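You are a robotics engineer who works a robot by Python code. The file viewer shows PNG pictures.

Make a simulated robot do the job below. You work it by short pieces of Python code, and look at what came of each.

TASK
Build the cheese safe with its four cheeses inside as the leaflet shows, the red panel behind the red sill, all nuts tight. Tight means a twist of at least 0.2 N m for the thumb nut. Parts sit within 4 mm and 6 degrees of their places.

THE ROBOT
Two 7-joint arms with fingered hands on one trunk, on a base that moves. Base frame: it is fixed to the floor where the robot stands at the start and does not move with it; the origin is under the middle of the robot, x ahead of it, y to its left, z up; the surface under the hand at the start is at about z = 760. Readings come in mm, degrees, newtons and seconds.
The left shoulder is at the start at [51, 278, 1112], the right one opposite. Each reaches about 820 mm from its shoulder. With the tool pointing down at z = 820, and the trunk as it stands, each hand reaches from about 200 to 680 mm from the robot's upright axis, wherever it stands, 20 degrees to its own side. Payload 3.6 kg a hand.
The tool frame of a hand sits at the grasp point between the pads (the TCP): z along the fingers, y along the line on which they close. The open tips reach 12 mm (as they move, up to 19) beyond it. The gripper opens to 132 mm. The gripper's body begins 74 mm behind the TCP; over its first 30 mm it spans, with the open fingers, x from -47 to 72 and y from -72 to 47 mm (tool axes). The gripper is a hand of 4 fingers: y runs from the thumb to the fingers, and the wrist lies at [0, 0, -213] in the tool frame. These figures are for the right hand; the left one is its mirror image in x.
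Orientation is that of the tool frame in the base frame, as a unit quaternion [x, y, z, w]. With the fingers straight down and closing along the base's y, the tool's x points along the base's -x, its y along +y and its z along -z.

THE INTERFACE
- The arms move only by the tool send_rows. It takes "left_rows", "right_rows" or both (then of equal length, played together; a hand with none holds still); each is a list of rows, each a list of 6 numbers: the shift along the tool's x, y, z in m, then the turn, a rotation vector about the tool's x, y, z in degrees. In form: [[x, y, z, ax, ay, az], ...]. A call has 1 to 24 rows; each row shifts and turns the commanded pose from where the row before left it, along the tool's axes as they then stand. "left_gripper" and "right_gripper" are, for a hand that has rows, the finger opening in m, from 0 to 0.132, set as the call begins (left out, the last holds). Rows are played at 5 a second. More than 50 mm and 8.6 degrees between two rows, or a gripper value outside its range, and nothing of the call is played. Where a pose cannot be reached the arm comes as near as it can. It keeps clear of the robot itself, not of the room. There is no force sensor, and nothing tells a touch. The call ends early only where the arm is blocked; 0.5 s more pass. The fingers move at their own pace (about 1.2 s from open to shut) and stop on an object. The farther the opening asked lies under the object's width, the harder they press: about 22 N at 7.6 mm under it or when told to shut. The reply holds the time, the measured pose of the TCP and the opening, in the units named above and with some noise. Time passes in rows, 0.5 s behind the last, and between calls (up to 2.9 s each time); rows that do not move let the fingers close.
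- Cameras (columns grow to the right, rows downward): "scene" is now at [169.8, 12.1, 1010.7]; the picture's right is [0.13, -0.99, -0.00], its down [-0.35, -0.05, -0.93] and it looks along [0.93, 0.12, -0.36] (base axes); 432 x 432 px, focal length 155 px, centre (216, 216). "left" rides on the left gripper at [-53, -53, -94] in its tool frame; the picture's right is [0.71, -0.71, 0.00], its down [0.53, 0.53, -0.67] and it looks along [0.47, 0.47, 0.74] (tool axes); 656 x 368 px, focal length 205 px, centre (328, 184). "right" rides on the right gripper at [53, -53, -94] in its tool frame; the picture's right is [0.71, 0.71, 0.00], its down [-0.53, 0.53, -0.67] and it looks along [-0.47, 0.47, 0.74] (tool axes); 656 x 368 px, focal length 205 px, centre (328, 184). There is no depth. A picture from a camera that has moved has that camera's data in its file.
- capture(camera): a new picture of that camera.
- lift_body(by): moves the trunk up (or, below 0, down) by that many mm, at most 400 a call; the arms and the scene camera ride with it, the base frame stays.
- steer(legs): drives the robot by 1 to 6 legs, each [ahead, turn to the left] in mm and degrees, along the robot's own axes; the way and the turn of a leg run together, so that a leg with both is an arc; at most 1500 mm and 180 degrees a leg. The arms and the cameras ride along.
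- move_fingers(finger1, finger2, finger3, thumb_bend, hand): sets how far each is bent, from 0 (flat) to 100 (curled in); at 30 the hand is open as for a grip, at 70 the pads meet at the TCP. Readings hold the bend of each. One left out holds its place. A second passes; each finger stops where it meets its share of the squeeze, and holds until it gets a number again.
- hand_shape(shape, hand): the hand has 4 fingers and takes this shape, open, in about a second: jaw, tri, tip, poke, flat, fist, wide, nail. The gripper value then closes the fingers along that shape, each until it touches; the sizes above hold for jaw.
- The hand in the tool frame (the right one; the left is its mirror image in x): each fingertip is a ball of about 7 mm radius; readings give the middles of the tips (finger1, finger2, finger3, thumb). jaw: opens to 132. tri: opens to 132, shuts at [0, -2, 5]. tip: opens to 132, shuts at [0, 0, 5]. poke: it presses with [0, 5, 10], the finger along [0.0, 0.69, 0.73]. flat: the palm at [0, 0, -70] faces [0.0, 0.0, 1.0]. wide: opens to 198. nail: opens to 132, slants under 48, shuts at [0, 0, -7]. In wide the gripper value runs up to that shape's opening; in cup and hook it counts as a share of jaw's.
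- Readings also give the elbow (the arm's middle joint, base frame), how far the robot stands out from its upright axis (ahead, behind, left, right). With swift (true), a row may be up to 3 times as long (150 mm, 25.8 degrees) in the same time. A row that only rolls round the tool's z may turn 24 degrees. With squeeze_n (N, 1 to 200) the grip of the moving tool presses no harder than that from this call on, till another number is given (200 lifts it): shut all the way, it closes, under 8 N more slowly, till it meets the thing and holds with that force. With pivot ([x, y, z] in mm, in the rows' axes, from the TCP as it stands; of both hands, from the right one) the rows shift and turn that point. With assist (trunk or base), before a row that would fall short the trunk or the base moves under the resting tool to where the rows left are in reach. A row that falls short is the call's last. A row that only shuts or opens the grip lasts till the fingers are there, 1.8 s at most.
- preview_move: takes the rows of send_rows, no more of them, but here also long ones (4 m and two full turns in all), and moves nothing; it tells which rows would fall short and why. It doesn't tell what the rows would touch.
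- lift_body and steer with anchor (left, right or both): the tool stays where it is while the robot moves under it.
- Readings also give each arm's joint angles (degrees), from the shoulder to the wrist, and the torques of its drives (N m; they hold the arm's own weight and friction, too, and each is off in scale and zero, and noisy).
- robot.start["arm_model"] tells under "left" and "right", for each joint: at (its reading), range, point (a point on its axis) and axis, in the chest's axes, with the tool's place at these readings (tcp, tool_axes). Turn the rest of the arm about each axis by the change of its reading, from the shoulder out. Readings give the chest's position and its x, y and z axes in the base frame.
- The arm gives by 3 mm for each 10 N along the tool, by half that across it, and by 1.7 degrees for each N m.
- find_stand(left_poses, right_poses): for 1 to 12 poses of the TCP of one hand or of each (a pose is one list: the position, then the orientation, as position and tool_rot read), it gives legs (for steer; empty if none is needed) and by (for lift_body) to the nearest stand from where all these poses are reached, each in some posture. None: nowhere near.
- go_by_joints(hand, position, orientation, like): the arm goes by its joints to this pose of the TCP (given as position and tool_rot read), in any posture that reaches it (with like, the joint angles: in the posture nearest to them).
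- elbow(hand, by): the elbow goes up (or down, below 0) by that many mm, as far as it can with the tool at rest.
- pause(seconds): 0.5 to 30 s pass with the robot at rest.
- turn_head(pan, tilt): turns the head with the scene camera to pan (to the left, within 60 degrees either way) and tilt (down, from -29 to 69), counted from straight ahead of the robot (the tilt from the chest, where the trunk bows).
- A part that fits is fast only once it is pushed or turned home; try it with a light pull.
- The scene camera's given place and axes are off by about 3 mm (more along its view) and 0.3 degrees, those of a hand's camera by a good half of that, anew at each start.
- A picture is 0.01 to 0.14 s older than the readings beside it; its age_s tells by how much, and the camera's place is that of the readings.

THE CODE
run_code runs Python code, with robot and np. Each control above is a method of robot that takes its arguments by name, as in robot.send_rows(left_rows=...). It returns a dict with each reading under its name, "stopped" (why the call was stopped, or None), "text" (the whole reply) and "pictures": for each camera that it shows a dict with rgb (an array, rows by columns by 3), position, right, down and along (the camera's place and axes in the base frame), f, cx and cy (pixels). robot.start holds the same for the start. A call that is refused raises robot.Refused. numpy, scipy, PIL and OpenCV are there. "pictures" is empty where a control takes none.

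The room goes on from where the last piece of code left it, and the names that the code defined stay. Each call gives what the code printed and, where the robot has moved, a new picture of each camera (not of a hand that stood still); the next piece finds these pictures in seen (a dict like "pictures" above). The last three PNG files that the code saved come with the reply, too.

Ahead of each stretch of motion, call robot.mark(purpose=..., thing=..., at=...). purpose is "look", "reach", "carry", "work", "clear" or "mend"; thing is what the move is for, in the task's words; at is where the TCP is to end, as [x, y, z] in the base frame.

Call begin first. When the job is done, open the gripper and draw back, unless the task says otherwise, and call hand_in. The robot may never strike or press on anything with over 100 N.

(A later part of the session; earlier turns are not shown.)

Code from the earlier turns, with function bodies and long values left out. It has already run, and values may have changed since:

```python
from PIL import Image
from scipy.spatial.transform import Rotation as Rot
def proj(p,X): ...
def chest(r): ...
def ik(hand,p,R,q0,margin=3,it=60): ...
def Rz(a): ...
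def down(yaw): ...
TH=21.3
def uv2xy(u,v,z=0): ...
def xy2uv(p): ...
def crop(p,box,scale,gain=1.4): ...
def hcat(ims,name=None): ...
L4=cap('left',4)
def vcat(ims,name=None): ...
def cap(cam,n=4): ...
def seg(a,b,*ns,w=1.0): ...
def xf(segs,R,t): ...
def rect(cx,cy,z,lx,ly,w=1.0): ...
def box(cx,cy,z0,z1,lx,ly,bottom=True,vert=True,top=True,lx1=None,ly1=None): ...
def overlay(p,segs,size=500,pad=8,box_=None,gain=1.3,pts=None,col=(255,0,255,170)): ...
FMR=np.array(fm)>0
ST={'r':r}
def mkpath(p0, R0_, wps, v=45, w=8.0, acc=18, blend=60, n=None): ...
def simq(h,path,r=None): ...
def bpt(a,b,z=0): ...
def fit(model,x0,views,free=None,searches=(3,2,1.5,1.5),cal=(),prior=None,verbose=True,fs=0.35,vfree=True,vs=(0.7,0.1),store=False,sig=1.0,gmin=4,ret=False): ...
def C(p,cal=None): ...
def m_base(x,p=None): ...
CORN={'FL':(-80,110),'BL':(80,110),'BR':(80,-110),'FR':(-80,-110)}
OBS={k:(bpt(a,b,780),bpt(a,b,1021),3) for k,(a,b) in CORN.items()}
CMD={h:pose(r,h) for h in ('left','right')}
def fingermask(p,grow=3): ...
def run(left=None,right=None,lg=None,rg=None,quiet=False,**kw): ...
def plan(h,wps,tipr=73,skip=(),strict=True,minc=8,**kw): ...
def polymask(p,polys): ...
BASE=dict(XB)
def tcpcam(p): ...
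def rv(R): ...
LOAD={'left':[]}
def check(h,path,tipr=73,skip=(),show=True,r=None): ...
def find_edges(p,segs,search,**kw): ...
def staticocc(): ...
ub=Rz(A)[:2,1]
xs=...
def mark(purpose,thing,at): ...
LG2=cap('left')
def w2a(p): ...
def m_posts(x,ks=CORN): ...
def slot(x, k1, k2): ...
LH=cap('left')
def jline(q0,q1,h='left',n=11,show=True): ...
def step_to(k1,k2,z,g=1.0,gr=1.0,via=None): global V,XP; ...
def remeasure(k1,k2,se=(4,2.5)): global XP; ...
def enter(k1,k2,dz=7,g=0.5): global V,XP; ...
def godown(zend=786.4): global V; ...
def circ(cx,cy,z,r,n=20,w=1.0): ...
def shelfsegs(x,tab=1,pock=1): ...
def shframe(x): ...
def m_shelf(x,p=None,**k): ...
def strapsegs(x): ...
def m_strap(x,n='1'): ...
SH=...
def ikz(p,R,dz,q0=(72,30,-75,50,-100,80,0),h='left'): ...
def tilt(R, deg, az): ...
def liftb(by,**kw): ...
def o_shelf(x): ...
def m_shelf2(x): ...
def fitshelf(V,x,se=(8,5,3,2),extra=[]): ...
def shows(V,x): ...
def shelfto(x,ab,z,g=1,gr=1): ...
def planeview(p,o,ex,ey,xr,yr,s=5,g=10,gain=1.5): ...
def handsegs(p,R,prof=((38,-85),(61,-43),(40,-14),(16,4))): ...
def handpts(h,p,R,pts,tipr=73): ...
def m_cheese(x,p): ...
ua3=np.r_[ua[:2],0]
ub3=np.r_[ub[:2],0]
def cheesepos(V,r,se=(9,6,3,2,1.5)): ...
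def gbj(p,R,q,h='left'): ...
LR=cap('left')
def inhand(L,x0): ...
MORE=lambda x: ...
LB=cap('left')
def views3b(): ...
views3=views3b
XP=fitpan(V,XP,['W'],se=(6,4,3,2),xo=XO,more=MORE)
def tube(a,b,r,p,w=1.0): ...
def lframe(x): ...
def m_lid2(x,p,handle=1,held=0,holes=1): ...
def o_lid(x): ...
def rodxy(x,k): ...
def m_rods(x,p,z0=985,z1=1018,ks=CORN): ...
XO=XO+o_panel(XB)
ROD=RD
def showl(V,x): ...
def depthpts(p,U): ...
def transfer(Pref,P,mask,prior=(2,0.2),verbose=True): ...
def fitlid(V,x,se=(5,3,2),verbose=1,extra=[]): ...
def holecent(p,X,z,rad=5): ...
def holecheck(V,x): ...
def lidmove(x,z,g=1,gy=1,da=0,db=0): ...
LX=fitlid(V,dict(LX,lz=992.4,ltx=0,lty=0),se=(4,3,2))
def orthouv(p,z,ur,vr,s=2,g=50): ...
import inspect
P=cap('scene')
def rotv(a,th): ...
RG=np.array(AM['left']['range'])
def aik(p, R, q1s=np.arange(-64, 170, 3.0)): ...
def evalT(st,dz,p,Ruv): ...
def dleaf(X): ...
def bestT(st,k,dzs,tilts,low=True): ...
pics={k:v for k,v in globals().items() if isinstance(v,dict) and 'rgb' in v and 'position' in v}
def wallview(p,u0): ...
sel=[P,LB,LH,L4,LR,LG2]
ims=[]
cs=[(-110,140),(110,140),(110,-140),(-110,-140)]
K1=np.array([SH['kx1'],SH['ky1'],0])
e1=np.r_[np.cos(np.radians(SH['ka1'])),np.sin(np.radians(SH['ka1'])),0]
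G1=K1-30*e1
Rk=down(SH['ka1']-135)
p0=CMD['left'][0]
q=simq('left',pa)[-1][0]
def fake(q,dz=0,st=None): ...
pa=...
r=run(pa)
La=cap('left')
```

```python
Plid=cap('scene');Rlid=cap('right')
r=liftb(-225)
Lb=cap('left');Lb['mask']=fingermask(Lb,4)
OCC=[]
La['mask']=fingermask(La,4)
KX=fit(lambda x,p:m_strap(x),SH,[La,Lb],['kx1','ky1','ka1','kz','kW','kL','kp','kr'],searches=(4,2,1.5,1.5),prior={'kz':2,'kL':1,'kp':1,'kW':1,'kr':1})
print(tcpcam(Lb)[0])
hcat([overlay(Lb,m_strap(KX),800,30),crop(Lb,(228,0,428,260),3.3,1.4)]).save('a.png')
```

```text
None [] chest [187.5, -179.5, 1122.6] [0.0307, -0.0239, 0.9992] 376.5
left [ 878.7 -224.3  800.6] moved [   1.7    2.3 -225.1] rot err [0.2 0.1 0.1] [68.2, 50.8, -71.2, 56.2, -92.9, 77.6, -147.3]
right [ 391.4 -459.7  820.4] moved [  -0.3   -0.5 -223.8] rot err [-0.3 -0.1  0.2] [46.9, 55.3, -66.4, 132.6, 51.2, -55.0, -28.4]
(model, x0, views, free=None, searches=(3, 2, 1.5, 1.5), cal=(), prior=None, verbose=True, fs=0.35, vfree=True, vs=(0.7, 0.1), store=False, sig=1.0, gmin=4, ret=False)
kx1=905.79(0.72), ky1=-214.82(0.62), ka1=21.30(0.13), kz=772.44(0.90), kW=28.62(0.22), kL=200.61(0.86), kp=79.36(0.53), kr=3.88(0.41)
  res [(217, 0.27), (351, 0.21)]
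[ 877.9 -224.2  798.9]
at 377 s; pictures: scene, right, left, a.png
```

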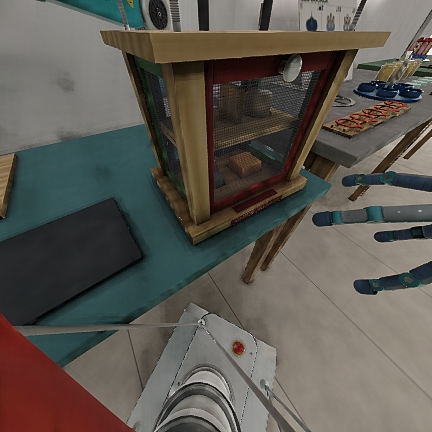

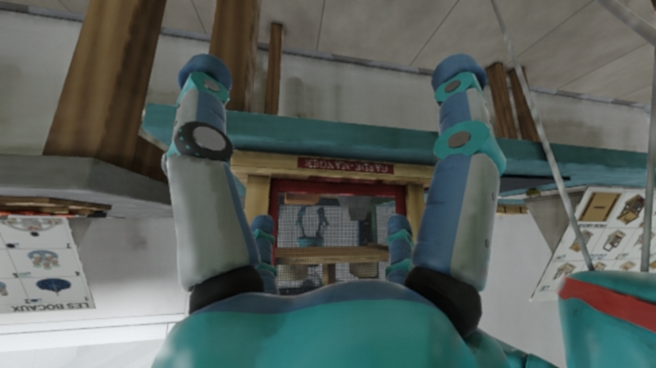

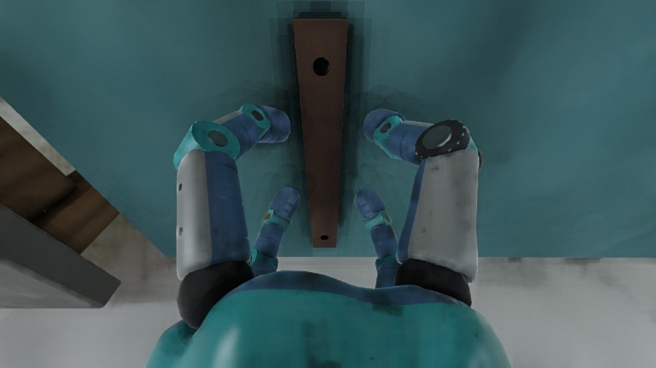

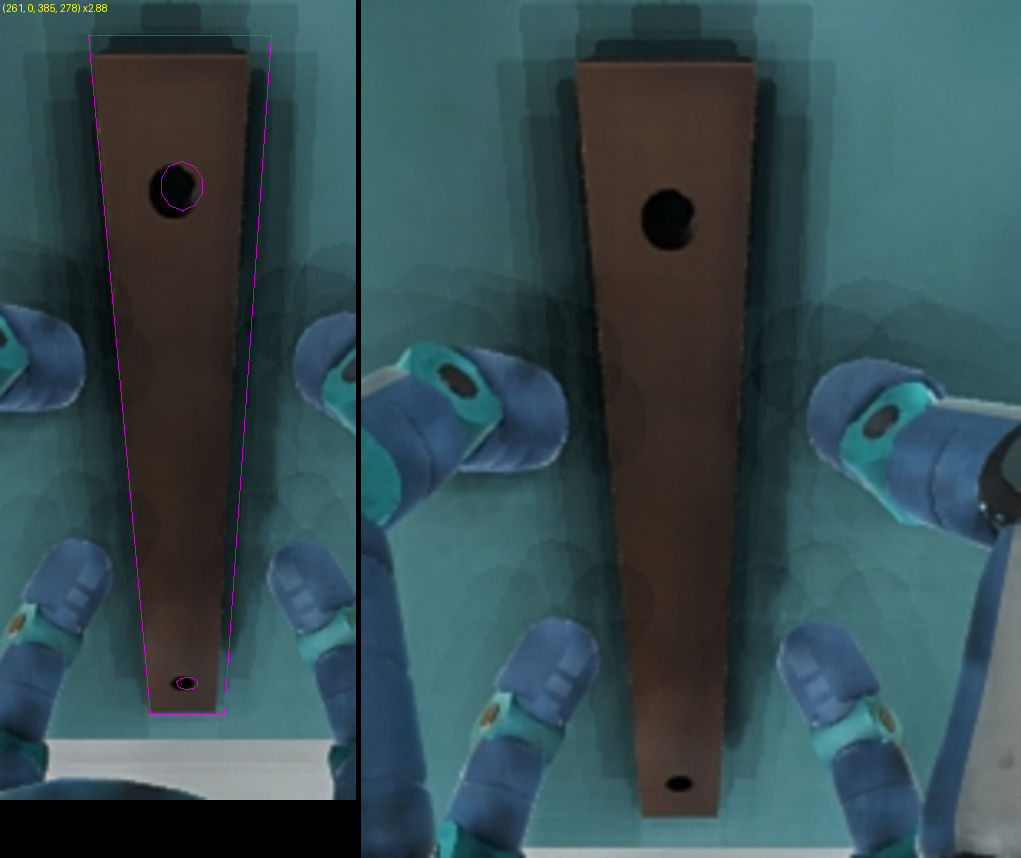

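```python
def rg(p,k=5):
    a=np.asarray(p['rgb'],np.float32);d=np.clip(a[...,0]-a[...,1],-6,None);o={k_:v for k_,v in p.items() if k_ not in('_s','d','_dX')};o['rgb']=np.repeat(np.clip(40+k*d,0,255)[...,None],3,-1).astype(np.uint8);return o
def rch(p,k=2.5):
    a=np.asarray(p['rgb'],np.float32);o={k_:v for k_,v in p.items() if k_ not in('_s','d','_dX')};o['rgb']=np.repeat(np.clip(k*a[...,0],0,255)[...,None],3,-1).astype(np.uint8);return o
def m_top(x,p=None):
    l,w=x['kL']/2,x['kW']/2;cs=[(-l,-w,0),(l,-w,0),(l,w,0),(-l,w,0)]
    return xf(rect(0,0,0,x['kL'],x['kW'])+circ(x['kp'],0,0,x['kr'],10)+circ(-x['kp'],0,0,x['kr'],10),Rz(x['ka1']),np.array([x['kx1'],x['ky1'],x['kz']]))
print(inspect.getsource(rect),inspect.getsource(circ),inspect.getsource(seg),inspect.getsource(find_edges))
x0=dict(SH);x0.update(kx1=907,ky1=-215.5,kz=770)
for f in (rg,rch):
    V=[f(La),f(Lb)]
    KX=fit(m_top,x0,V,['kx1','ky1','ka1','kz','kW','kL','kp','kr'],searches=(3,2,1.5,1.5),prior={'kz':4,'kL':3,'kp':3,'kW':2,'kr':1},verbose=2)
hcat([overlay(V[1],m_top(KX),800,30),overlay(rg(Lb),m_top(KX),800,30),overlay(La,m_top(KX),800,10)]).save('a.png')
```

```text
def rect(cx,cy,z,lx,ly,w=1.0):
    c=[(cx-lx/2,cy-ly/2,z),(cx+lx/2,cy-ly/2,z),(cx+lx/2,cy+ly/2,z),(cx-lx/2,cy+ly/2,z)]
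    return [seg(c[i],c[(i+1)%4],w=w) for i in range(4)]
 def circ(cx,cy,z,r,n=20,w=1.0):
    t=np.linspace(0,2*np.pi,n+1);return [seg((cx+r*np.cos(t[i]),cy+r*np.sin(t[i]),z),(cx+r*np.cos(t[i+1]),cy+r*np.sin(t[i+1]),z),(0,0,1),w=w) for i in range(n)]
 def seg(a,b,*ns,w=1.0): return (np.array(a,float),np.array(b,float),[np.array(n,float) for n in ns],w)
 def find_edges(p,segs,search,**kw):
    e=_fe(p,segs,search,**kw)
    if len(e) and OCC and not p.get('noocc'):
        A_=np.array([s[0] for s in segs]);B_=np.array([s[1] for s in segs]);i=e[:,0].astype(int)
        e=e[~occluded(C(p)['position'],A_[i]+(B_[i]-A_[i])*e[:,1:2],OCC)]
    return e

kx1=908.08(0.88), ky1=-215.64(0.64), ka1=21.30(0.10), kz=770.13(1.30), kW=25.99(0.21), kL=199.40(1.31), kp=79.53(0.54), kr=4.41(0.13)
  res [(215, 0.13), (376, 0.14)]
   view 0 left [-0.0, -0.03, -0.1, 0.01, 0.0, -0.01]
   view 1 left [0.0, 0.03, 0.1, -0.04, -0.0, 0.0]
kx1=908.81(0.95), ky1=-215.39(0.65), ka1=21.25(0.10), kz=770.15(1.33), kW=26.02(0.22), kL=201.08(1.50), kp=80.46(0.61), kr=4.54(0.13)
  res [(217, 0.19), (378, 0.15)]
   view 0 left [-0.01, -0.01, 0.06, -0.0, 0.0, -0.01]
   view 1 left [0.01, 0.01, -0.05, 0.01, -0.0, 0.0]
at 377 s; pictures: a.png
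```

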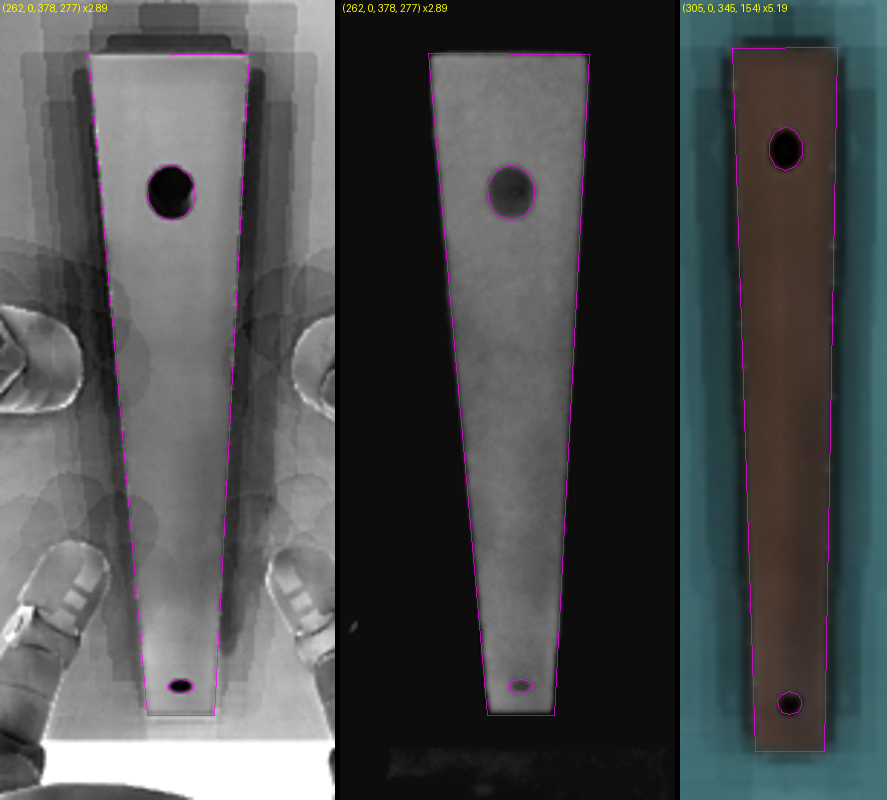

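```python
KX=dict(KX);KX.update(kL=200,kW=26,kp=80,kr=4.5,kx1=908.4,ky1=-215.5,kz=770.2,ka1=21.28)
K1=np.array([KX['kx1'],KX['ky1'],0]);g=np.r_[(K1-31*e1)[:2],773.4];d=g-tcpcam(Lb)[0];print(d)
tg=CMD['left'][0]+d
r=run(mkpath(*CMD['left'],[(tg+[0,0,12],Rk,10),(tg,Rk,5)]),lg=56)
Lc=cap('left');print(tcpcam(Lc)[0],r['left_fingertips']);Lc['mask']=fingermask(Lc,4)
x=fit(m_top,KX,[rg(Lc)],['kx1','ky1','ka1','kz'],vfree=False)
print('rel',Rz(-21.3)@(tcpcam(Lc)[0]-[x['kx1'],x['ky1'],x['kz']]))
crop(Lc,(178,0,478,280),3,1.5).save('a.png')
```

```text
[  1.6  -2.6 -25.5]
t=378.0 left pos [ 878.4 -225.8  773.8] yaw -113.83 err [-1.9  1.1 -1.3] [0.32, -0.07, -0.11] gap 55.5 stopped None
   q [66.8, 47.8, -71.7, 51.9, -93.5, 75.3, -149.1] elbow [691.6, -19.2, 1066.3] chest [187.4, -179.5, 1122.5] tq [14.8, 5.76, 5.74, 0.69, -0.16, 0.01, -0.02]
[ 879.9 -227.1  773.6] [[-33.2, -0.2, 5.2], [0.1, 35.8, 4.7], [33.9, -0.1, 5.2], [-0.5, -33.6, 4.8]]
kx1=909.07(0.07), ky1=-215.95(0.07), ka1=21.33(0.06), kz=770.63(0.22)
  res [(397, 0.28)]
rel [-31.3   0.2   3. ]
at 378 s; pictures: scene, left, a.png
```

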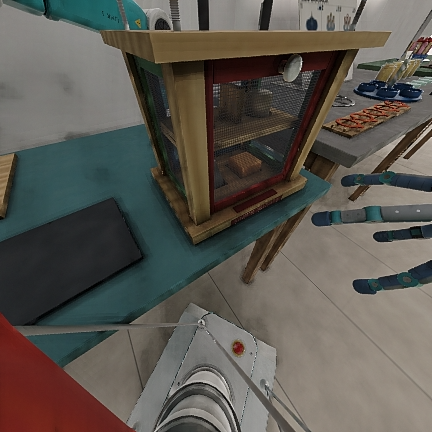

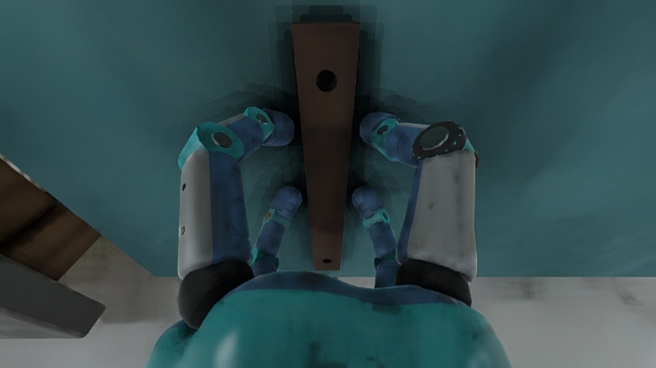

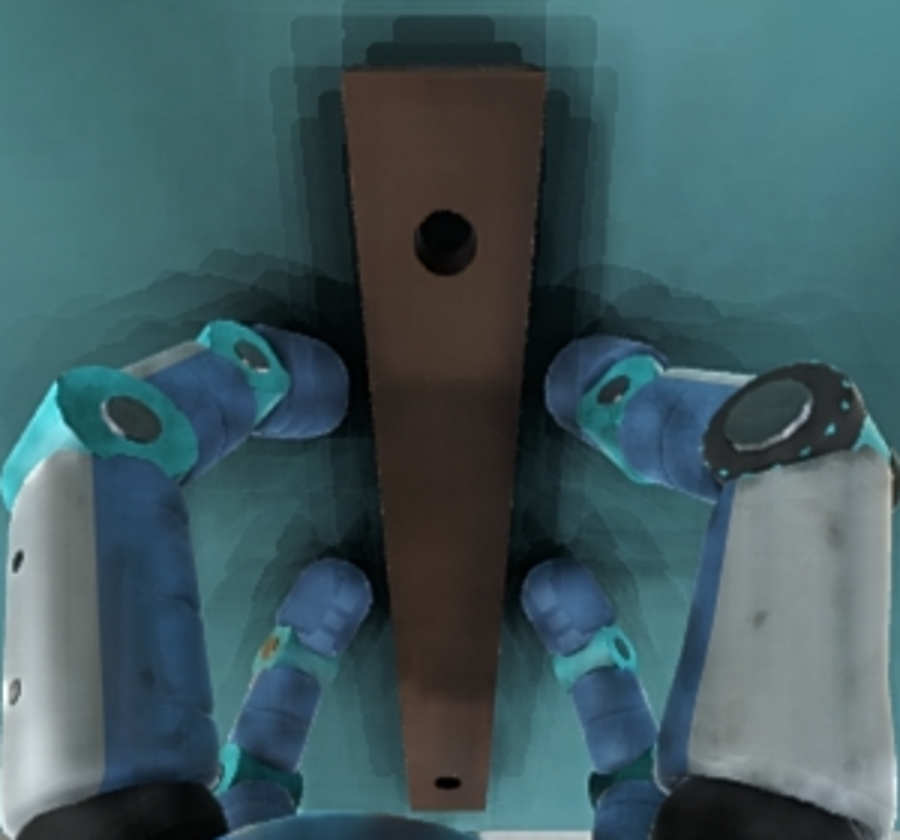

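```python
r=run([CMD['left']],lg=34,quiet=True);print(r['left_finger_gap'],r['left_fingertips'],r['left_bend'])
Ld=cap('left');Ld['mask']=fingermask(Ld,4)
def m_ks(x,p=None):
    Rr=Rz(x['ka1'])@Rot.from_rotvec(np.radians([x['ra'],x['rb'],0])).as_matrix()
    return xf(rect(0,0,0,200,26)+circ(80,0,0,4.5,10)+circ(-80,0,0,4.5,10),Rr,np.array([x['kx1'],x['ky1'],x['kz']]))
def kpose(x):return np.array([x['kx1'],x['ky1'],x['kz']]),Rz(x['ka1'])@Rot.from_rotvec(np.radians([x['ra'],x['rb'],0])).as_matrix()
x.update(ra=0,rb=0)
x=fit(m_ks,x,[rg(Ld)],['kx1','ky1','ka1','kz','rb','ra'],vfree=False,prior={'ra':2,'rb':2})
crop(Ld,(178,0,478,280),3,1.5).save('a.png')
```

```text
40.0 [[-24.1, -0.1, 2.4], [0.1, 24.1, 4.7], [23.8, 0.2, 3.1], [-0.6, -23.9, 4.0]] [60.0, 60.0, 60.0, 58.0]
kx1=909.28(0.06), ky1=-216.21(0.10), ka1=20.93(0.07), kz=772.06(0.21), rb=0.79(0.13), ra=0.25(1.44)
  res [(305, 0.22)]
at 379 s; pictures: scene, left, a.png
```

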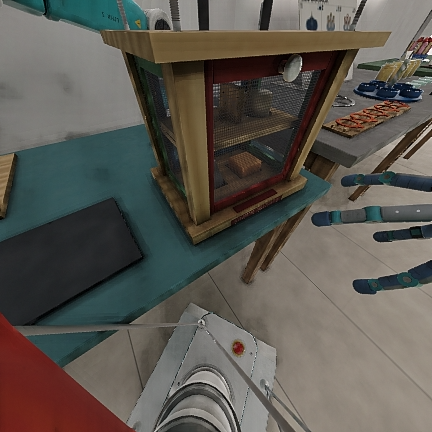

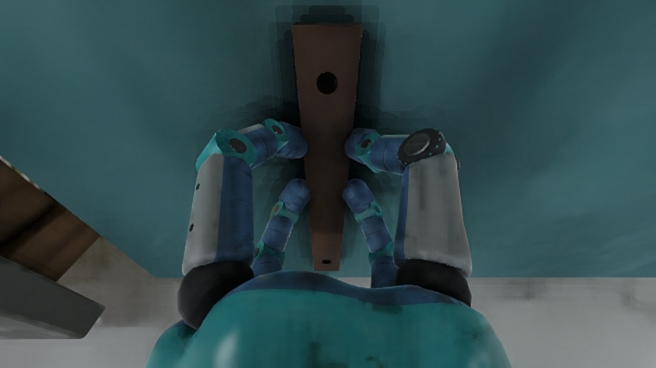

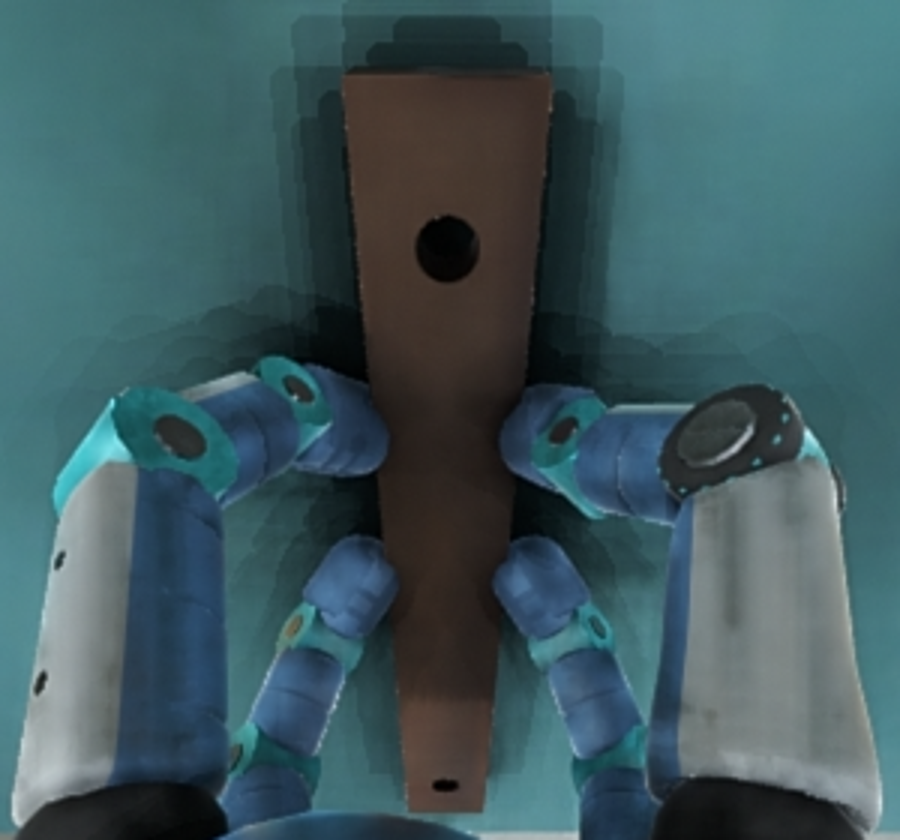

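```python
KP=bpt(0,-110,0)
mark('carry','strap',np.r_[bpt(-31,-110,0)[:2],1006])
r=run(mkpath(*CMD['left'],[(CMD['left'][0]+[0,0,24],Rk,8)]));print(r['left_fingertips'])
Le=cap('left');Le['mask']=fingermask(Le,4)
def inhand(x,L):
    pt,Rt=tcpcam(L);c,Rr=kpose(x);return Rt.T@(c-pt),Rt.T@Rr
def fromhand(h,pt,Rt,x):
    c=pt+Rt@h[0];Rr=Rt@h[1];a=np.degrees(np.arctan2(Rr[1,0],Rr[0,0]));v=np.degrees(Rot.from_matrix(Rz(-a)@Rr).as_rotvec());y=dict(x);y.update(kx1=c[0],ky1=c[1],kz=c[2],ka1=a+v[2],ra=v[0],rb=v[1]);return y
H0=inhand(x,Ld);x1=fit(m_ks,fromhand(H0,*tcpcam(Le),x),[rg(Le)],['kx1','ky1','ka1','kz','rb','ra'],vfree=False,prior={'ra':2,'rb':2});H1=inhand(x1,Le);print(H0[0],H1[0],rv(H1[1]@H0[1].T))
hcat([crop(Le,(178,0,478,280),3,1.5),overlay(Le,m_ks(x1),840,15)]).save('a.png')
```

```text
t=380.6 left pos [ 878.6 -227.2  797. ] yaw -113.83 err [-1.7 -0.3 -2.1] [0.16, -0.03, -0.11] gap 39.0 stopped None
   q [68.3, 49.9, -71.3, 54.7, -92.9, 77.3, -148.0] elbow [695.2, -13.1, 1076.1] chest [187.5, -179.6, 1122.5] tq [15.2, 5.74, 6.04, 0.73, -0.2, 0.08, 0.01]
[[-23.7, 0.1, 3.3], [0.1, 24.1, 4.7], [23.5, 0.3, 4.2], [-0.6, -23.9, 4.0]]
kx1=909.63(0.07), ky1=-214.93(0.12), ka1=21.11(0.08), kz=793.78(0.25), rb=-0.18(0.16), ra=0.44(1.75)
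  res [(298, 0.32)]
[22.  22.6  1.5] [22.  22.3  2.4] [-0.6  0.8 -0.1]
at 381 s; pictures: scene, left, a.png
```

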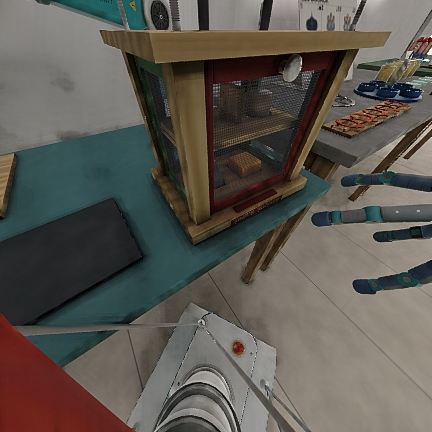

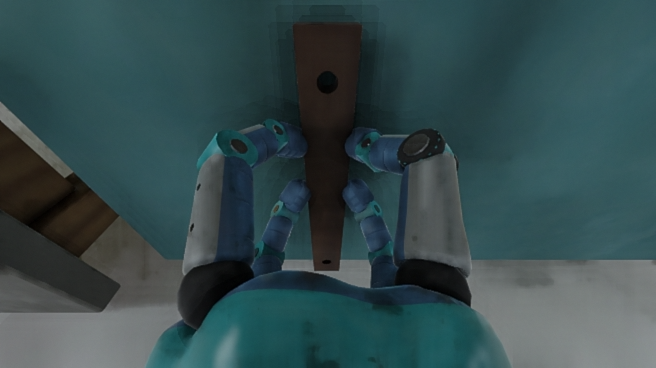

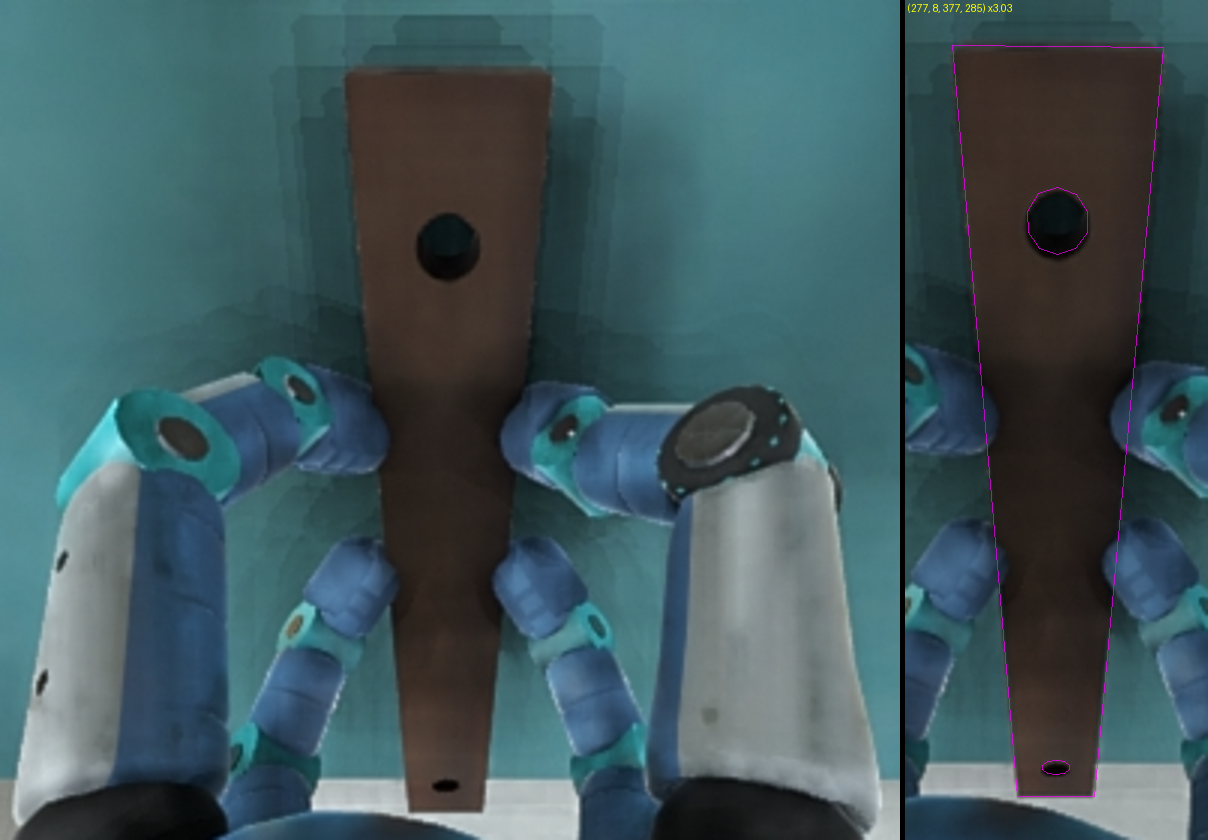

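```python
def U(u,v,z):return uv2xy(u,v,z)
def camyaw(azuv):return azuv+TH+45
def armclear(o,path):
    cl=1e9
    for (q,e,pts),(p,R) in zip(o,path):
        P,rad,nm=handpts('left',p,R,pts,30);d=dleaf(P@Rz(TH))-rad
        if d.min()<cl:cl=d.min();w=nm[d.argmin()]
    return round(cl),w
def simB(st,dz,q0,show=False):
    r=fake(q0,dz,st);c,Rc=chest(r);p0=U(415,-416,1065);R0=down(camyaw(180));q,e=ik('left',Rc.T@(p0-c),Rc.T@R0,q0,it=200);r['left_joint angles']=list(q);out=[('safe',np.round(q).astype(int).tolist(),round(e))]
    for k,t,az in (('s2',(872,235,773),-90),('n2',(635,371,774),-40),('n3',(714,393,774),-60),('n4',(797,393,774),-60)):
        pa=mkpath(p0,R0,[(U(640,-290,1065),down(camyaw(-160))),(U(800,-20,960),down(camyaw(-115))),(U(max(t[0],760),t[1]-30,880),down(camyaw(az))),(U(*t[:2],830),None),(U(*t),None)],v=25,blend=150)
        o=simq('left',pa,r);Q=np.array([a[0] for a in o]);mg=np.minimum(Q-RG[:,0],RG[:,1]-Q).min(0)
        out.append((k,np.round(Q[-1]).astype(int).tolist(),'err',round(max(a[1] for a in o),1),'mg',round(mg.min()),int(mg.argmin())+1,'j2max',round(Q[:,1].max()),'j6min',round(Q[:,5].min()),'step',round(abs(np.diff(Q,axis=0)).max()),armclear(o,pa)))
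    return out
for hd,ua in ((-60,105),(-75,118),(-90,150)):
  for vs in (90,120):
    for dz in (-100,-150):
        st=(ua,vs-(Rz(hd)@[19,283,0])[1],hd);print(np.round(st),vs,dz)
        for l in simB(st,dz,[60,30,-60,60,-100,85,-96]):print('    ',*l)
```

```text
[105. -35. -60.] 90 -100
     safe [79, 29, -59, 83, -98, 100, -98] 0
     s2 [6, 76, -59, 32, -49, 52, -137] err 0.1 mg 14 6 j2max 104 j6min 48 step 7 (83, 'upper')
     n2 [-34, 96, -67, 88, 45, 13, -167] err 0.3 mg 0 7 j2max 117 j6min 13 step 24 (8, 'tip')
     n3 [-5, 92, -100, 67, 32, 29, -166] err 0.2 mg 6 7 j2max 117 j6min 28 step 8 (77, 'finger')
     n4 [-6, 80, -89, 33, 7, 47, -142] err 0.1 mg 14 6 j2max 115 j6min 33 step 7 (86, 'forearm')
[105. -35. -60.] 90 -150
     safe [84, 29, -57, 81, -95, 105, -98] 0
     s2 [7, 88, -67, 48, -41, 48, -134] err 0.2 mg 9 6 j2max 111 j6min 48 step 5 (85, 'upper')
     n2 [-57, 104, -46, 95, 49, 16, -169] err 3.3 mg 0 3 j2max 124 j6min 16 step 101 (8, 'tip')
     n3 [10, 100, -119, 75, 39, 31, -172] err 0.1 mg 0 7 j2max 124 j6min 31 step 10 (77, 'finger')
     n4 [5, 91, -109, 48, 21, 45, -149] err 0.2 mg 9 6 j2max 122 j6min 37 step 8 (91, 'upper')
[105.  -5. -60.] 120 -100
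     safe [81, 24, -60, 72, -99, 99, -103] 0
     s2 [7, 77, -56, 38, -56, 51, -129] err 0.1 mg 15 6 j2max 101 j6min 50 step 6 (89, 'upper')
     n2 [-35, 97, -62, 93, 44, 8, -165] err 0.3 mg 0 7 j2max 116 j6min 8 step 32 (8, 'tip')
     n3 [-4, 94, -96, 73, 26, 23, -160] err 0.1 mg 11 7 j2max 117 j6min 23 step 9 (77, 'finger')
     n4 [-5, 85, -84, 45, -1, 40, -136] err 0.3 mg 15 6 j2max 114 j6min 32 step 7 (107, 'forearm')
[105.  -5. -60.] 120 -150
     safe [86, 25, -58, 71, -96, 104, -103] 0
     s2 [7, 88, -63, 52, -49, 48, -126] err 0.2 mg 10 6 j2max 108 j6min 48 step 4 (87, 'upper')
     n2 [-64, 105, -36, 100, 51, 11, -170] err 1.4 mg 0 1 j2max 124 j6min 11 step 111 (8, 'tip')
     n3 [20, 102, -125, 81, 35, 26, -169] err 0.2 mg 3 7 j2max 124 j6min 26 step 10 (77, 'finger')
     n4 [7, 95, -104, 56, 12, 39, -144] err 0.2 mg 10 6 j2max 121 j6min 37 step 7 (106, 'upper')
[118.  35. -75.] 90 -100
     safe [75, 40, -57, 83, -98, 100, -94] 0
     s2 [2, 88, -97, 54, 10, 35, -157] err 0.2 mg 15 6 j2max 119 j6min 31 step 8 (136, 'upper')
     n2 [-66, 83, -39, 91, 49, 12, -172] err 20.5 mg 0 1 j2max 124 j6min 12 step 95 (8, 'tip')
     n3 [-57, 84, -46, 76, 30, 21, -168] err 7.2 mg 0 1 j2max 125 j6min 19 step 100 (77, 'finger')
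     n4 [-11, 82, -117, 52, 59, 45, -168] err 0.3 mg 0 3 j2max 124 j6min 23 step 17 (118, 'upper')
[118.  35. -75.] 90 -150
     safe [80, 40, -55, 82, -95, 105, -94] 0
     s2 [17, 97, -117, 64, 19, 35, -164] err 0.2 mg 8 7 j2max 125 j6min 35 step 9 (113, 'upper')
     n2 [-66, 95, -49, 96, 57, 22, -172] err 30.8 mg 0 1 j2max 133 j6min 22 step 92 (8, 'tip')
     n3 [-66, 92, -44, 81, 37, 25, -172] err 22.5 mg 0 1 j2max 133 j6min 25 step 93 (77, 'finger')
     n4 [-12, 91, -114, 63, 56, 45, -170] err 0.3 mg 0 3 j2max 131 j6min 30 step 31 (100, 'upper')
[118.  65. -75.] 120 -100
     safe [78, 36, -58, 73, -99, 99, -99] 0
     s2 [1, 90, -88, 57, -4, 32, -146] err 0.2 mg 15 6 j2max 116 j6min 32 step 7 (141, 'upper')
     n2 [-66, 85, -36, 95, 51, 7, -172] err 22.4 mg 0 1 j2max 124 j6min 7 step 68 (8, 'tip')
     n3 [-57, 87, -45, 81, 32, 17, -168] err 7.7 mg 0 1 j2max 124 j6min 17 step 99 (77, 'finger')
     n4 [-2, 85, -123, 60, 60, 41, -170] err 0.3 mg 0 3 j2max 123 j6min 22 step 16 (127, 'upper')
[118.  65. -75.] 120 -150
     safe [82, 36, -56, 72, -96, 104, -99] 0
     s2 [15, 98, -107, 67, 5, 32, -152] err 0.2 mg 10 6 j2max 123 j6min 32 step 7 (116, 'upper')
     n2 [-66, 98, -46, 100, 59, 19, -172] err 29.3 mg 0 1 j2max 132 j6min 19 step 94 (8, 'tip')
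     n3 [-66, 95, -43, 87, 39, 22, -172] err 23.6 mg 0 1 j2max 132 j6min 22 step 98 (77, 'finger')
     n4 [0, 94, -123, 69, 57, 41, -171] err 0.2 mg 0 3 j2max 130 j6min 29 step 30 (108, 'upper')
[150. 109. -90.] 90 -100
     safe [71, 50, -55, 83, -97, 100, -90] 0
     s2 [-44, 87, -53, 68, 10, 25, -158] err 3.4 mg 0 1 j2max 128 j6min 22 step 107 (156, 'upper')
     n2 [-66, 76, -51, 91, 58, 20, -172] err 43.7 mg 0 1 j2max 134 j6min 13 step 88 (8, 'tip')
     n3 [-66, 74, -47, 78, 39, 23, -172] err 37.7 mg 0 1 j2max 136 j6min 14 step 90 (77, 'finger')
     n4 [-58, 76, -56, 65, 42, 31, -168] err 28.4 mg 0 1 j2max 134 j6min 17 step 90 (153, 'upper')
[150. 109. -90.] 90 -150
     safe [75, 51, -53, 82, -94, 105, -90] 0
     s2 [-57, 95, -45, 76, 20, 26, -165] err 18.6 mg 0 1 j2max 136 j6min 26 step 105 (121, 'upper')
     n2 [-12, 82, -133, 108, -70, -60, -26] err 106.4 mg 0 2 j2max 146 j6min -61 step 75 (8, 'tip')
     n3 [48, 146, -146, 118, -78, 23, -61] err 166.0 mg 0 2 j2max 146 j6min 19 step 9 (77, 'finger')
     n4 [56, 146, -146, 106, -72, 29, -69] err 164.6 mg 0 2 j2max 146 j6min 25 step 8 (121, 'upper')
[150. 139. -90.] 120 -100
     safe [74, 46, -56, 73, -98, 99, -96] 0
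     s2 [-27, 92, -74, 71, 25, 24, -166] err 0.3 mg 0 3 j2max 126 j6min 22 step 75 (155, 'upper')
     n2 [-66, 78, -47, 95, 59, 16, -172] err 45.1 mg 0 1 j2max 132 j6min 11 step 87 (8, 'tip')
     n3 [-66, 77, -45, 83, 40, 18, -172] err 35.1 mg 0 1 j2max 135 j6min 13 step 89 (77, 'finger')
     n4 [-58, 79, -53, 71, 42, 26, -168] err 24.1 mg 0 1 j2max 132 j6min 16 step 89 (155, 'finger')
[150. 139. -90.] 120 -150
     safe [78, 47, -54, 72, -96, 104, -96] 0
     s2 [-48, 99, -53, 79, 23, 25, -164] err 5.7 mg 0 3 j2max 133 j6min 25 step 75 (121, 'upper')
     n2 [-66, 89, -56, 102, 65, 25, -172] err 51.1 mg 0 1 j2max 144 j6min 18 step 79 (8, 'tip')
     n3 [-4, 84, -143, 97, -79, -57, -28] err 125.2 mg 0 2 j2max 146 j6min -58 step 78 (77, 'finger')
     n4 [58, 146, -146, 106, -73, 29, -67] err 148.7 mg 0 2 j2max 146 j6min 24 step 8 (121, 'upper')
at 381 s; pictures: none, as the robot has not moved
```

```python
r=liftb(222)
def strapload(H):return [tuple(H[0]+H[1]@[s,0,-4])+(13,) for s in np.linspace(-90,90,9)]
LOAD['left']=strapload(H1)
def tcpfor(H,c,Rr):
    Rt=Rr@H[1].T;return c-Rt@H[0],Rt
rFR,rBR,rFL,rBL=[np.array(rodxy(ROD,k))[:2] for k in ('FR','BR','FL','BL')];print(rFR,rBR)
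cR_=(rFR+rBR)/2;aR=np.degrees(np.arctan2(*(rBR-rFR)[::-1]))
pt,Rt=tcpfor(H1,np.r_[cR_,1021.5+8+12],Rz(aR));print(pt,rv(Rt@down(-116.2).T))
p0=CMD['left'][0]
pa=plan('left',[(np.r_[p0[:2]+[-10,-25],1068],None,20),(np.r_[bpt(90,-110,0)[:2],1068],Rt,30),(np.r_[pt[:2],1062],Rt,25,15),(pt,Rt,10)],tipr=24,minc=3)
r=run(pa)
V=views3();V[0]['mask']=fingermask(V[0],4)
crop(V[0],(128,0,528,300),3,1.3).save('a.png')
```

```text
None [] chest [181.6, -174.5, 1340.3] [0.0017, -0.0012, 1.0] 384.0
left [ 879.3 -227.4 1020. ] moved [  0.7  -0.2 223. ] rot err [ 0.2 -0.  -0.1] [68.3, 47.6, -73.7, 50.6, -90.9, 77.1, -150.0]
right [ 391.7 -459.2 1040.5] moved [ -0.5   0.  220.3] rot err [-0.3  0.2  0.2] [46.3, 54.7, -66.9, 131.2, 52.8, -54.5, -29.3]
[ 559.1 -461. ] [ 710.6 -409.5]
[ 605.3 -445.3 1044. ] [-0.1  0.   0.3]
left 18 rows; ik err 0.3 end q [  78.9   21.5  -77.6   69.9  -96.9   81.3 -104.6] elbow [ 633.1 -160.4 1303.5] near {'BR': (3, 'load', 17), 'FR': (3, 'load', 17), 'handle': (29, 'finger', 17), 'lid1': (34, 'load', 17), 'lid2': (39, 'tip', 17), 'lid3': (34, 'load', 17)}
t=388.0 left pos [ 604.8 -445.2 1045.2] yaw -115.83 err [-0.5  0.1  1.2] [-0.1, 0.09, 0.11] gap 39.2 stopped None
   q [79.2, 21.9, -77.8, 70.8, -96.5, 81.2, -103.9] elbow [634.7, -161.1, 1305.8] chest [181.3, -174.6, 1340.4] tq [15.19, 4.04, 6.87, 1.61, -0.24, 0.0, 0.06]
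at 388 s; pictures: scene, right, left, a.png
```

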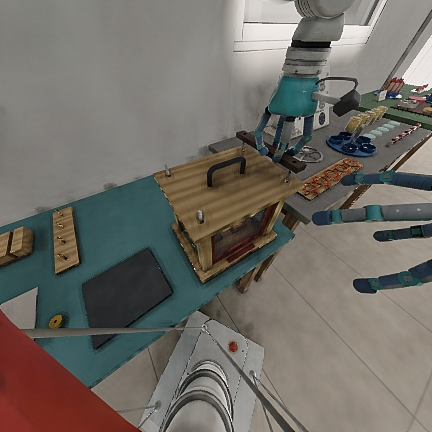

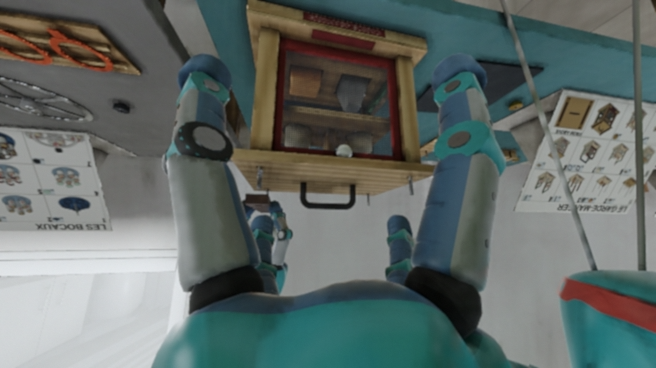

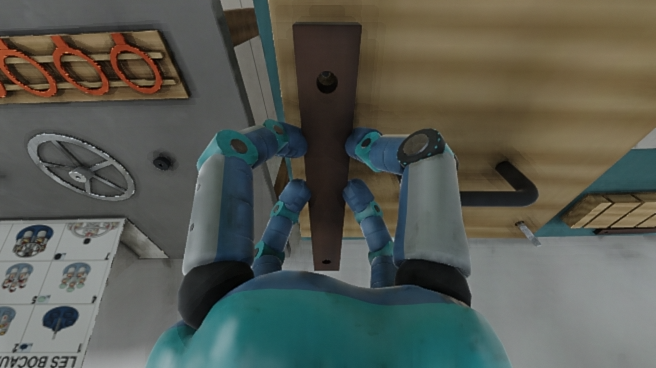

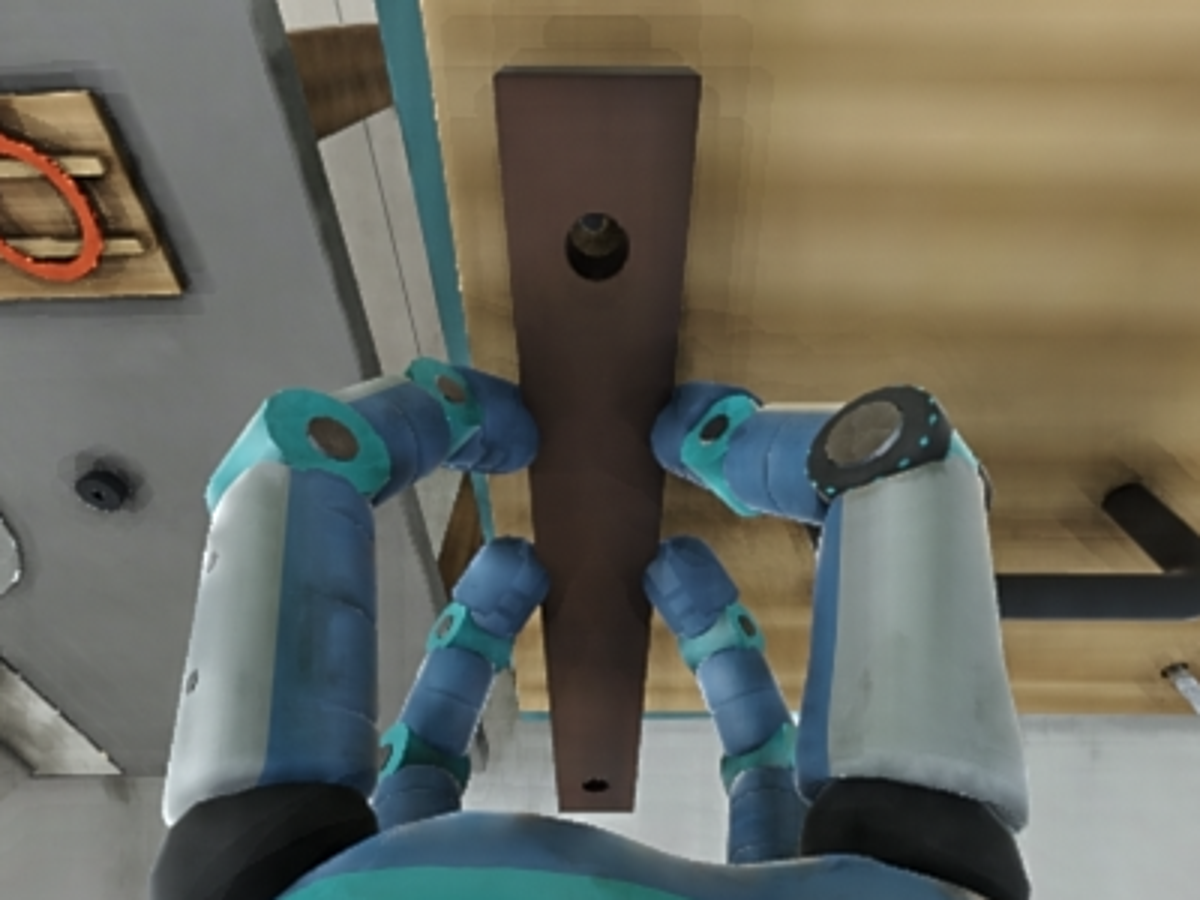

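```python
def m_rt(p,z0=997,ks=CORN):
    s=[]
    for k in ks:
        c=rodxy(ROD,k);s+=tube(np.r_[c[:2],z0],np.r_[c[:2],1018],ROD['rr'],p)
    return s
def m_safe(p,lx=None):
    s=m_lid2(lx or LX,p,held=1,holes=0)+[(a,b,n,2*w) for a,b,n,w in m_rt(p)]
    return s if p['cam']=='left' else s+m_base(BASE)+m_posts(XP)
def setocc(extra=[]):OCC[:]=[(R_,c,(12.5,12.5,h[2])) if h[2]==100 else (R_,c,h) for R_,c,h in staticocc()]+XO+o_lid(LX)+extra
setocc();Rlid['mask']=FMR;Rlid['vs']=(1.5,.15);Plid['vs']=(.15,.015);Plid['mask']=polymask(Plid,[[(305,165),(432,165),(432,300),(305,300)]])
LX2=fit(lambda y,p:m_safe(p,y),LX,[Plid,Rlid],['lx','ly','lz','la'],searches=(3,2,1.5,1.5),store=True,verbose=2)
print(w2a(np.array([LX2['lx'],LX2['ly'],0])))
LX=LX2
def m_k3(x,p):
    c,Rr=kpose(x);s=box(0,0,-8,0,200,26)+circ(80,0,0,4.5,10)+circ(-80,0,0,4.5,10)
    return xf(s,Rr,c)
def o_k(x):
    c,Rr=kpose(x);return [(Rr,c-Rr[:,2]*4,(100,13,4))]
KK=['kx1','ky1','kz','ka1','rb','ra']
def fitstrap(V,H,ks,x0=None):
    V[0]['vs']=(1.5,.2);V[1]['vs']=(.15,.015)
    if len(V)>2:V[2]['vs']=(1.5,.15)
    x=fromhand(H,*tcpcam(V[0]),KX2);setocc(o_k(x))
    fit(lambda y,p:m_safe(p),{},V,free=[],searches=(4,2.5,1.5),store=True,verbose=0)
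    x=fromhand(H,*tcpcam(V[0]),KX2);setocc(o_k(x))
    x=fit(lambda y,p:m_safe(p)+m_k3(y,p),x,V,KK,searches=(2.5,2,1.5,1.5),store=True,verbose=2,prior={'ra':1.5,'rb':1.5})
    c,Rr=kpose(x)
    for k,s in zip(ks,(-80,80)):print('  ',k,'hole-rod',np.round(w2a(c+Rr@[s,0,-8])-w2a(np.r_[rodxy(ROD,k)[:2],1021.5]),2).tolist(),end='')
    print(' inhand',np.round(inhand(x,V[0])[0],2).tolist());return x
KX2=dict(x1)
xs=fitstrap(V,H1,('FR','BR'))
def ov3(V,x,name='a.png'):
    c,Rr=kpose(x);ims=[overlay(V[0],m_safe(V[0])+m_k3(x,V[0]),1000,box_=(200,0,620,290))]
    ims.append(vcat([overlay(p,m_safe(p)+m_k3(x,p),700,box_=tuple(int(a) for a in np.r_[proj(C(p),c)-[60,30],proj(C(p),c)+[60,30]])) for p in V[1:]]));hcat(ims).save(name)
ov3(V,xs)
```

```text
lx=599.59(0.32), ly=-332.00(0.25), lz=993.57(0.28), la=18.93(0.12)
  res [(764, 0.21), (1161, 0.27)]
   view 0 scene [-0.01, 0.01, -0.01, 0.0, 0.0, 0.0]
   view 1 right [-0.49, -0.13, -0.69, -0.06, 0.02, 0.0]
Traceback (most recent call last):
  File "code220", line 12, in <module>
    print(w2a(np.array([LX2['lx'],LX2['ly'],0])))
          ~~~^^^^^^^^^^^^^^^^^^^^^^^^^^^^^^^^^^^
  File "code113", line 4, in w2a
    d=np.array(p)[:2]-[BASE['bx'],BASE['by']];return np.r_[d@ua[:2],d@ub[:2],p[2]]
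                                                             ~~^^^^
TypeError: 'int' object is not subscriptable
at 388 s; pictures: none, as the robot has not moved
```

```python
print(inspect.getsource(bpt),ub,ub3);ua=np.array(ua3[:len(ub)])
print(w2a(np.array([LX2['lx'],LX2['ly'],0])))
LX=LX2
def m_k3(x,p):
    c,Rr=kpose(x);s=box(0,0,-8,0,200,26)+circ(80,0,0,4.5,10)+circ(-80,0,0,4.5,10)
    return xf(s,Rr,c)
def o_k(x):
    c,Rr=kpose(x);return [(Rr,c-Rr[:,2]*4,(100,13,4))]
KK=['kx1','ky1','kz','ka1','rb','ra']
def fitstrap(V,H,ks,x0=None):
    V[0]['vs']=(1.5,.2);V[1]['vs']=(.15,.015)
    if len(V)>2:V[2]['vs']=(1.5,.15)
    x=fromhand(H,*tcpcam(V[0]),KX2);setocc(o_k(x))
    fit(lambda y,p:m_safe(p),{},V,free=[],searches=(4,2.5,1.5),store=True,verbose=0)
    x=fromhand(H,*tcpcam(V[0]),KX2);setocc(o_k(x))
    x=fit(lambda y,p:m_safe(p)+m_k3(y,p),x,V,KK,searches=(2.5,2,1.5,1.5),store=True,verbose=2,prior={'ra':1.5,'rb':1.5})
    c,Rr=kpose(x)
    for k,s in zip(ks,(-80,80)):print('  ',k,'hole-rod',np.round(w2a(c+Rr@[s,0,-8])-w2a(np.r_[rodxy(ROD,k)[:2],1021.5]),2).tolist(),end='')
    print(' inhand',np.round(inhand(x,V[0])[0],2).tolist());return x
KX2=dict(x1)
xs=fitstrap(V,H1,('FR','BR'))
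def ov3(V,x,name='a.png'):
    c,Rr=kpose(x);ims=[overlay(V[0],m_safe(V[0])+m_k3(x,V[0]),1000,box_=(200,0,620,290))]
    ims.append(vcat([overlay(p,m_safe(p)+m_k3(x,p),700,box_=tuple(int(a) for a in np.r_[proj(C(p),c)-[60,30],proj(C(p),c)+[60,30]])) for p in V[1:]]));hcat(ims).save(name)
ov3(V,xs)
```

```text
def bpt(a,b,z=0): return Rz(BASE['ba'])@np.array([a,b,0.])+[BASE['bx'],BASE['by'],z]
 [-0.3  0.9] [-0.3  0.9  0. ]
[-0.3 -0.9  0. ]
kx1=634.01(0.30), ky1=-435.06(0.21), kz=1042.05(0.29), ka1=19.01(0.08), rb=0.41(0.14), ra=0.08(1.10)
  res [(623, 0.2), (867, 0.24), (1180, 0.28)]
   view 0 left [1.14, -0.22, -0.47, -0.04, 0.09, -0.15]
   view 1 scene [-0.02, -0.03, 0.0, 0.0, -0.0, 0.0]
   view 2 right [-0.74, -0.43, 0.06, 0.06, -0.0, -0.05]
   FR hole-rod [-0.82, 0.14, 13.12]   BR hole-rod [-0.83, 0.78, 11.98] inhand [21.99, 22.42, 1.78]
at 388 s; pictures: a.png
```

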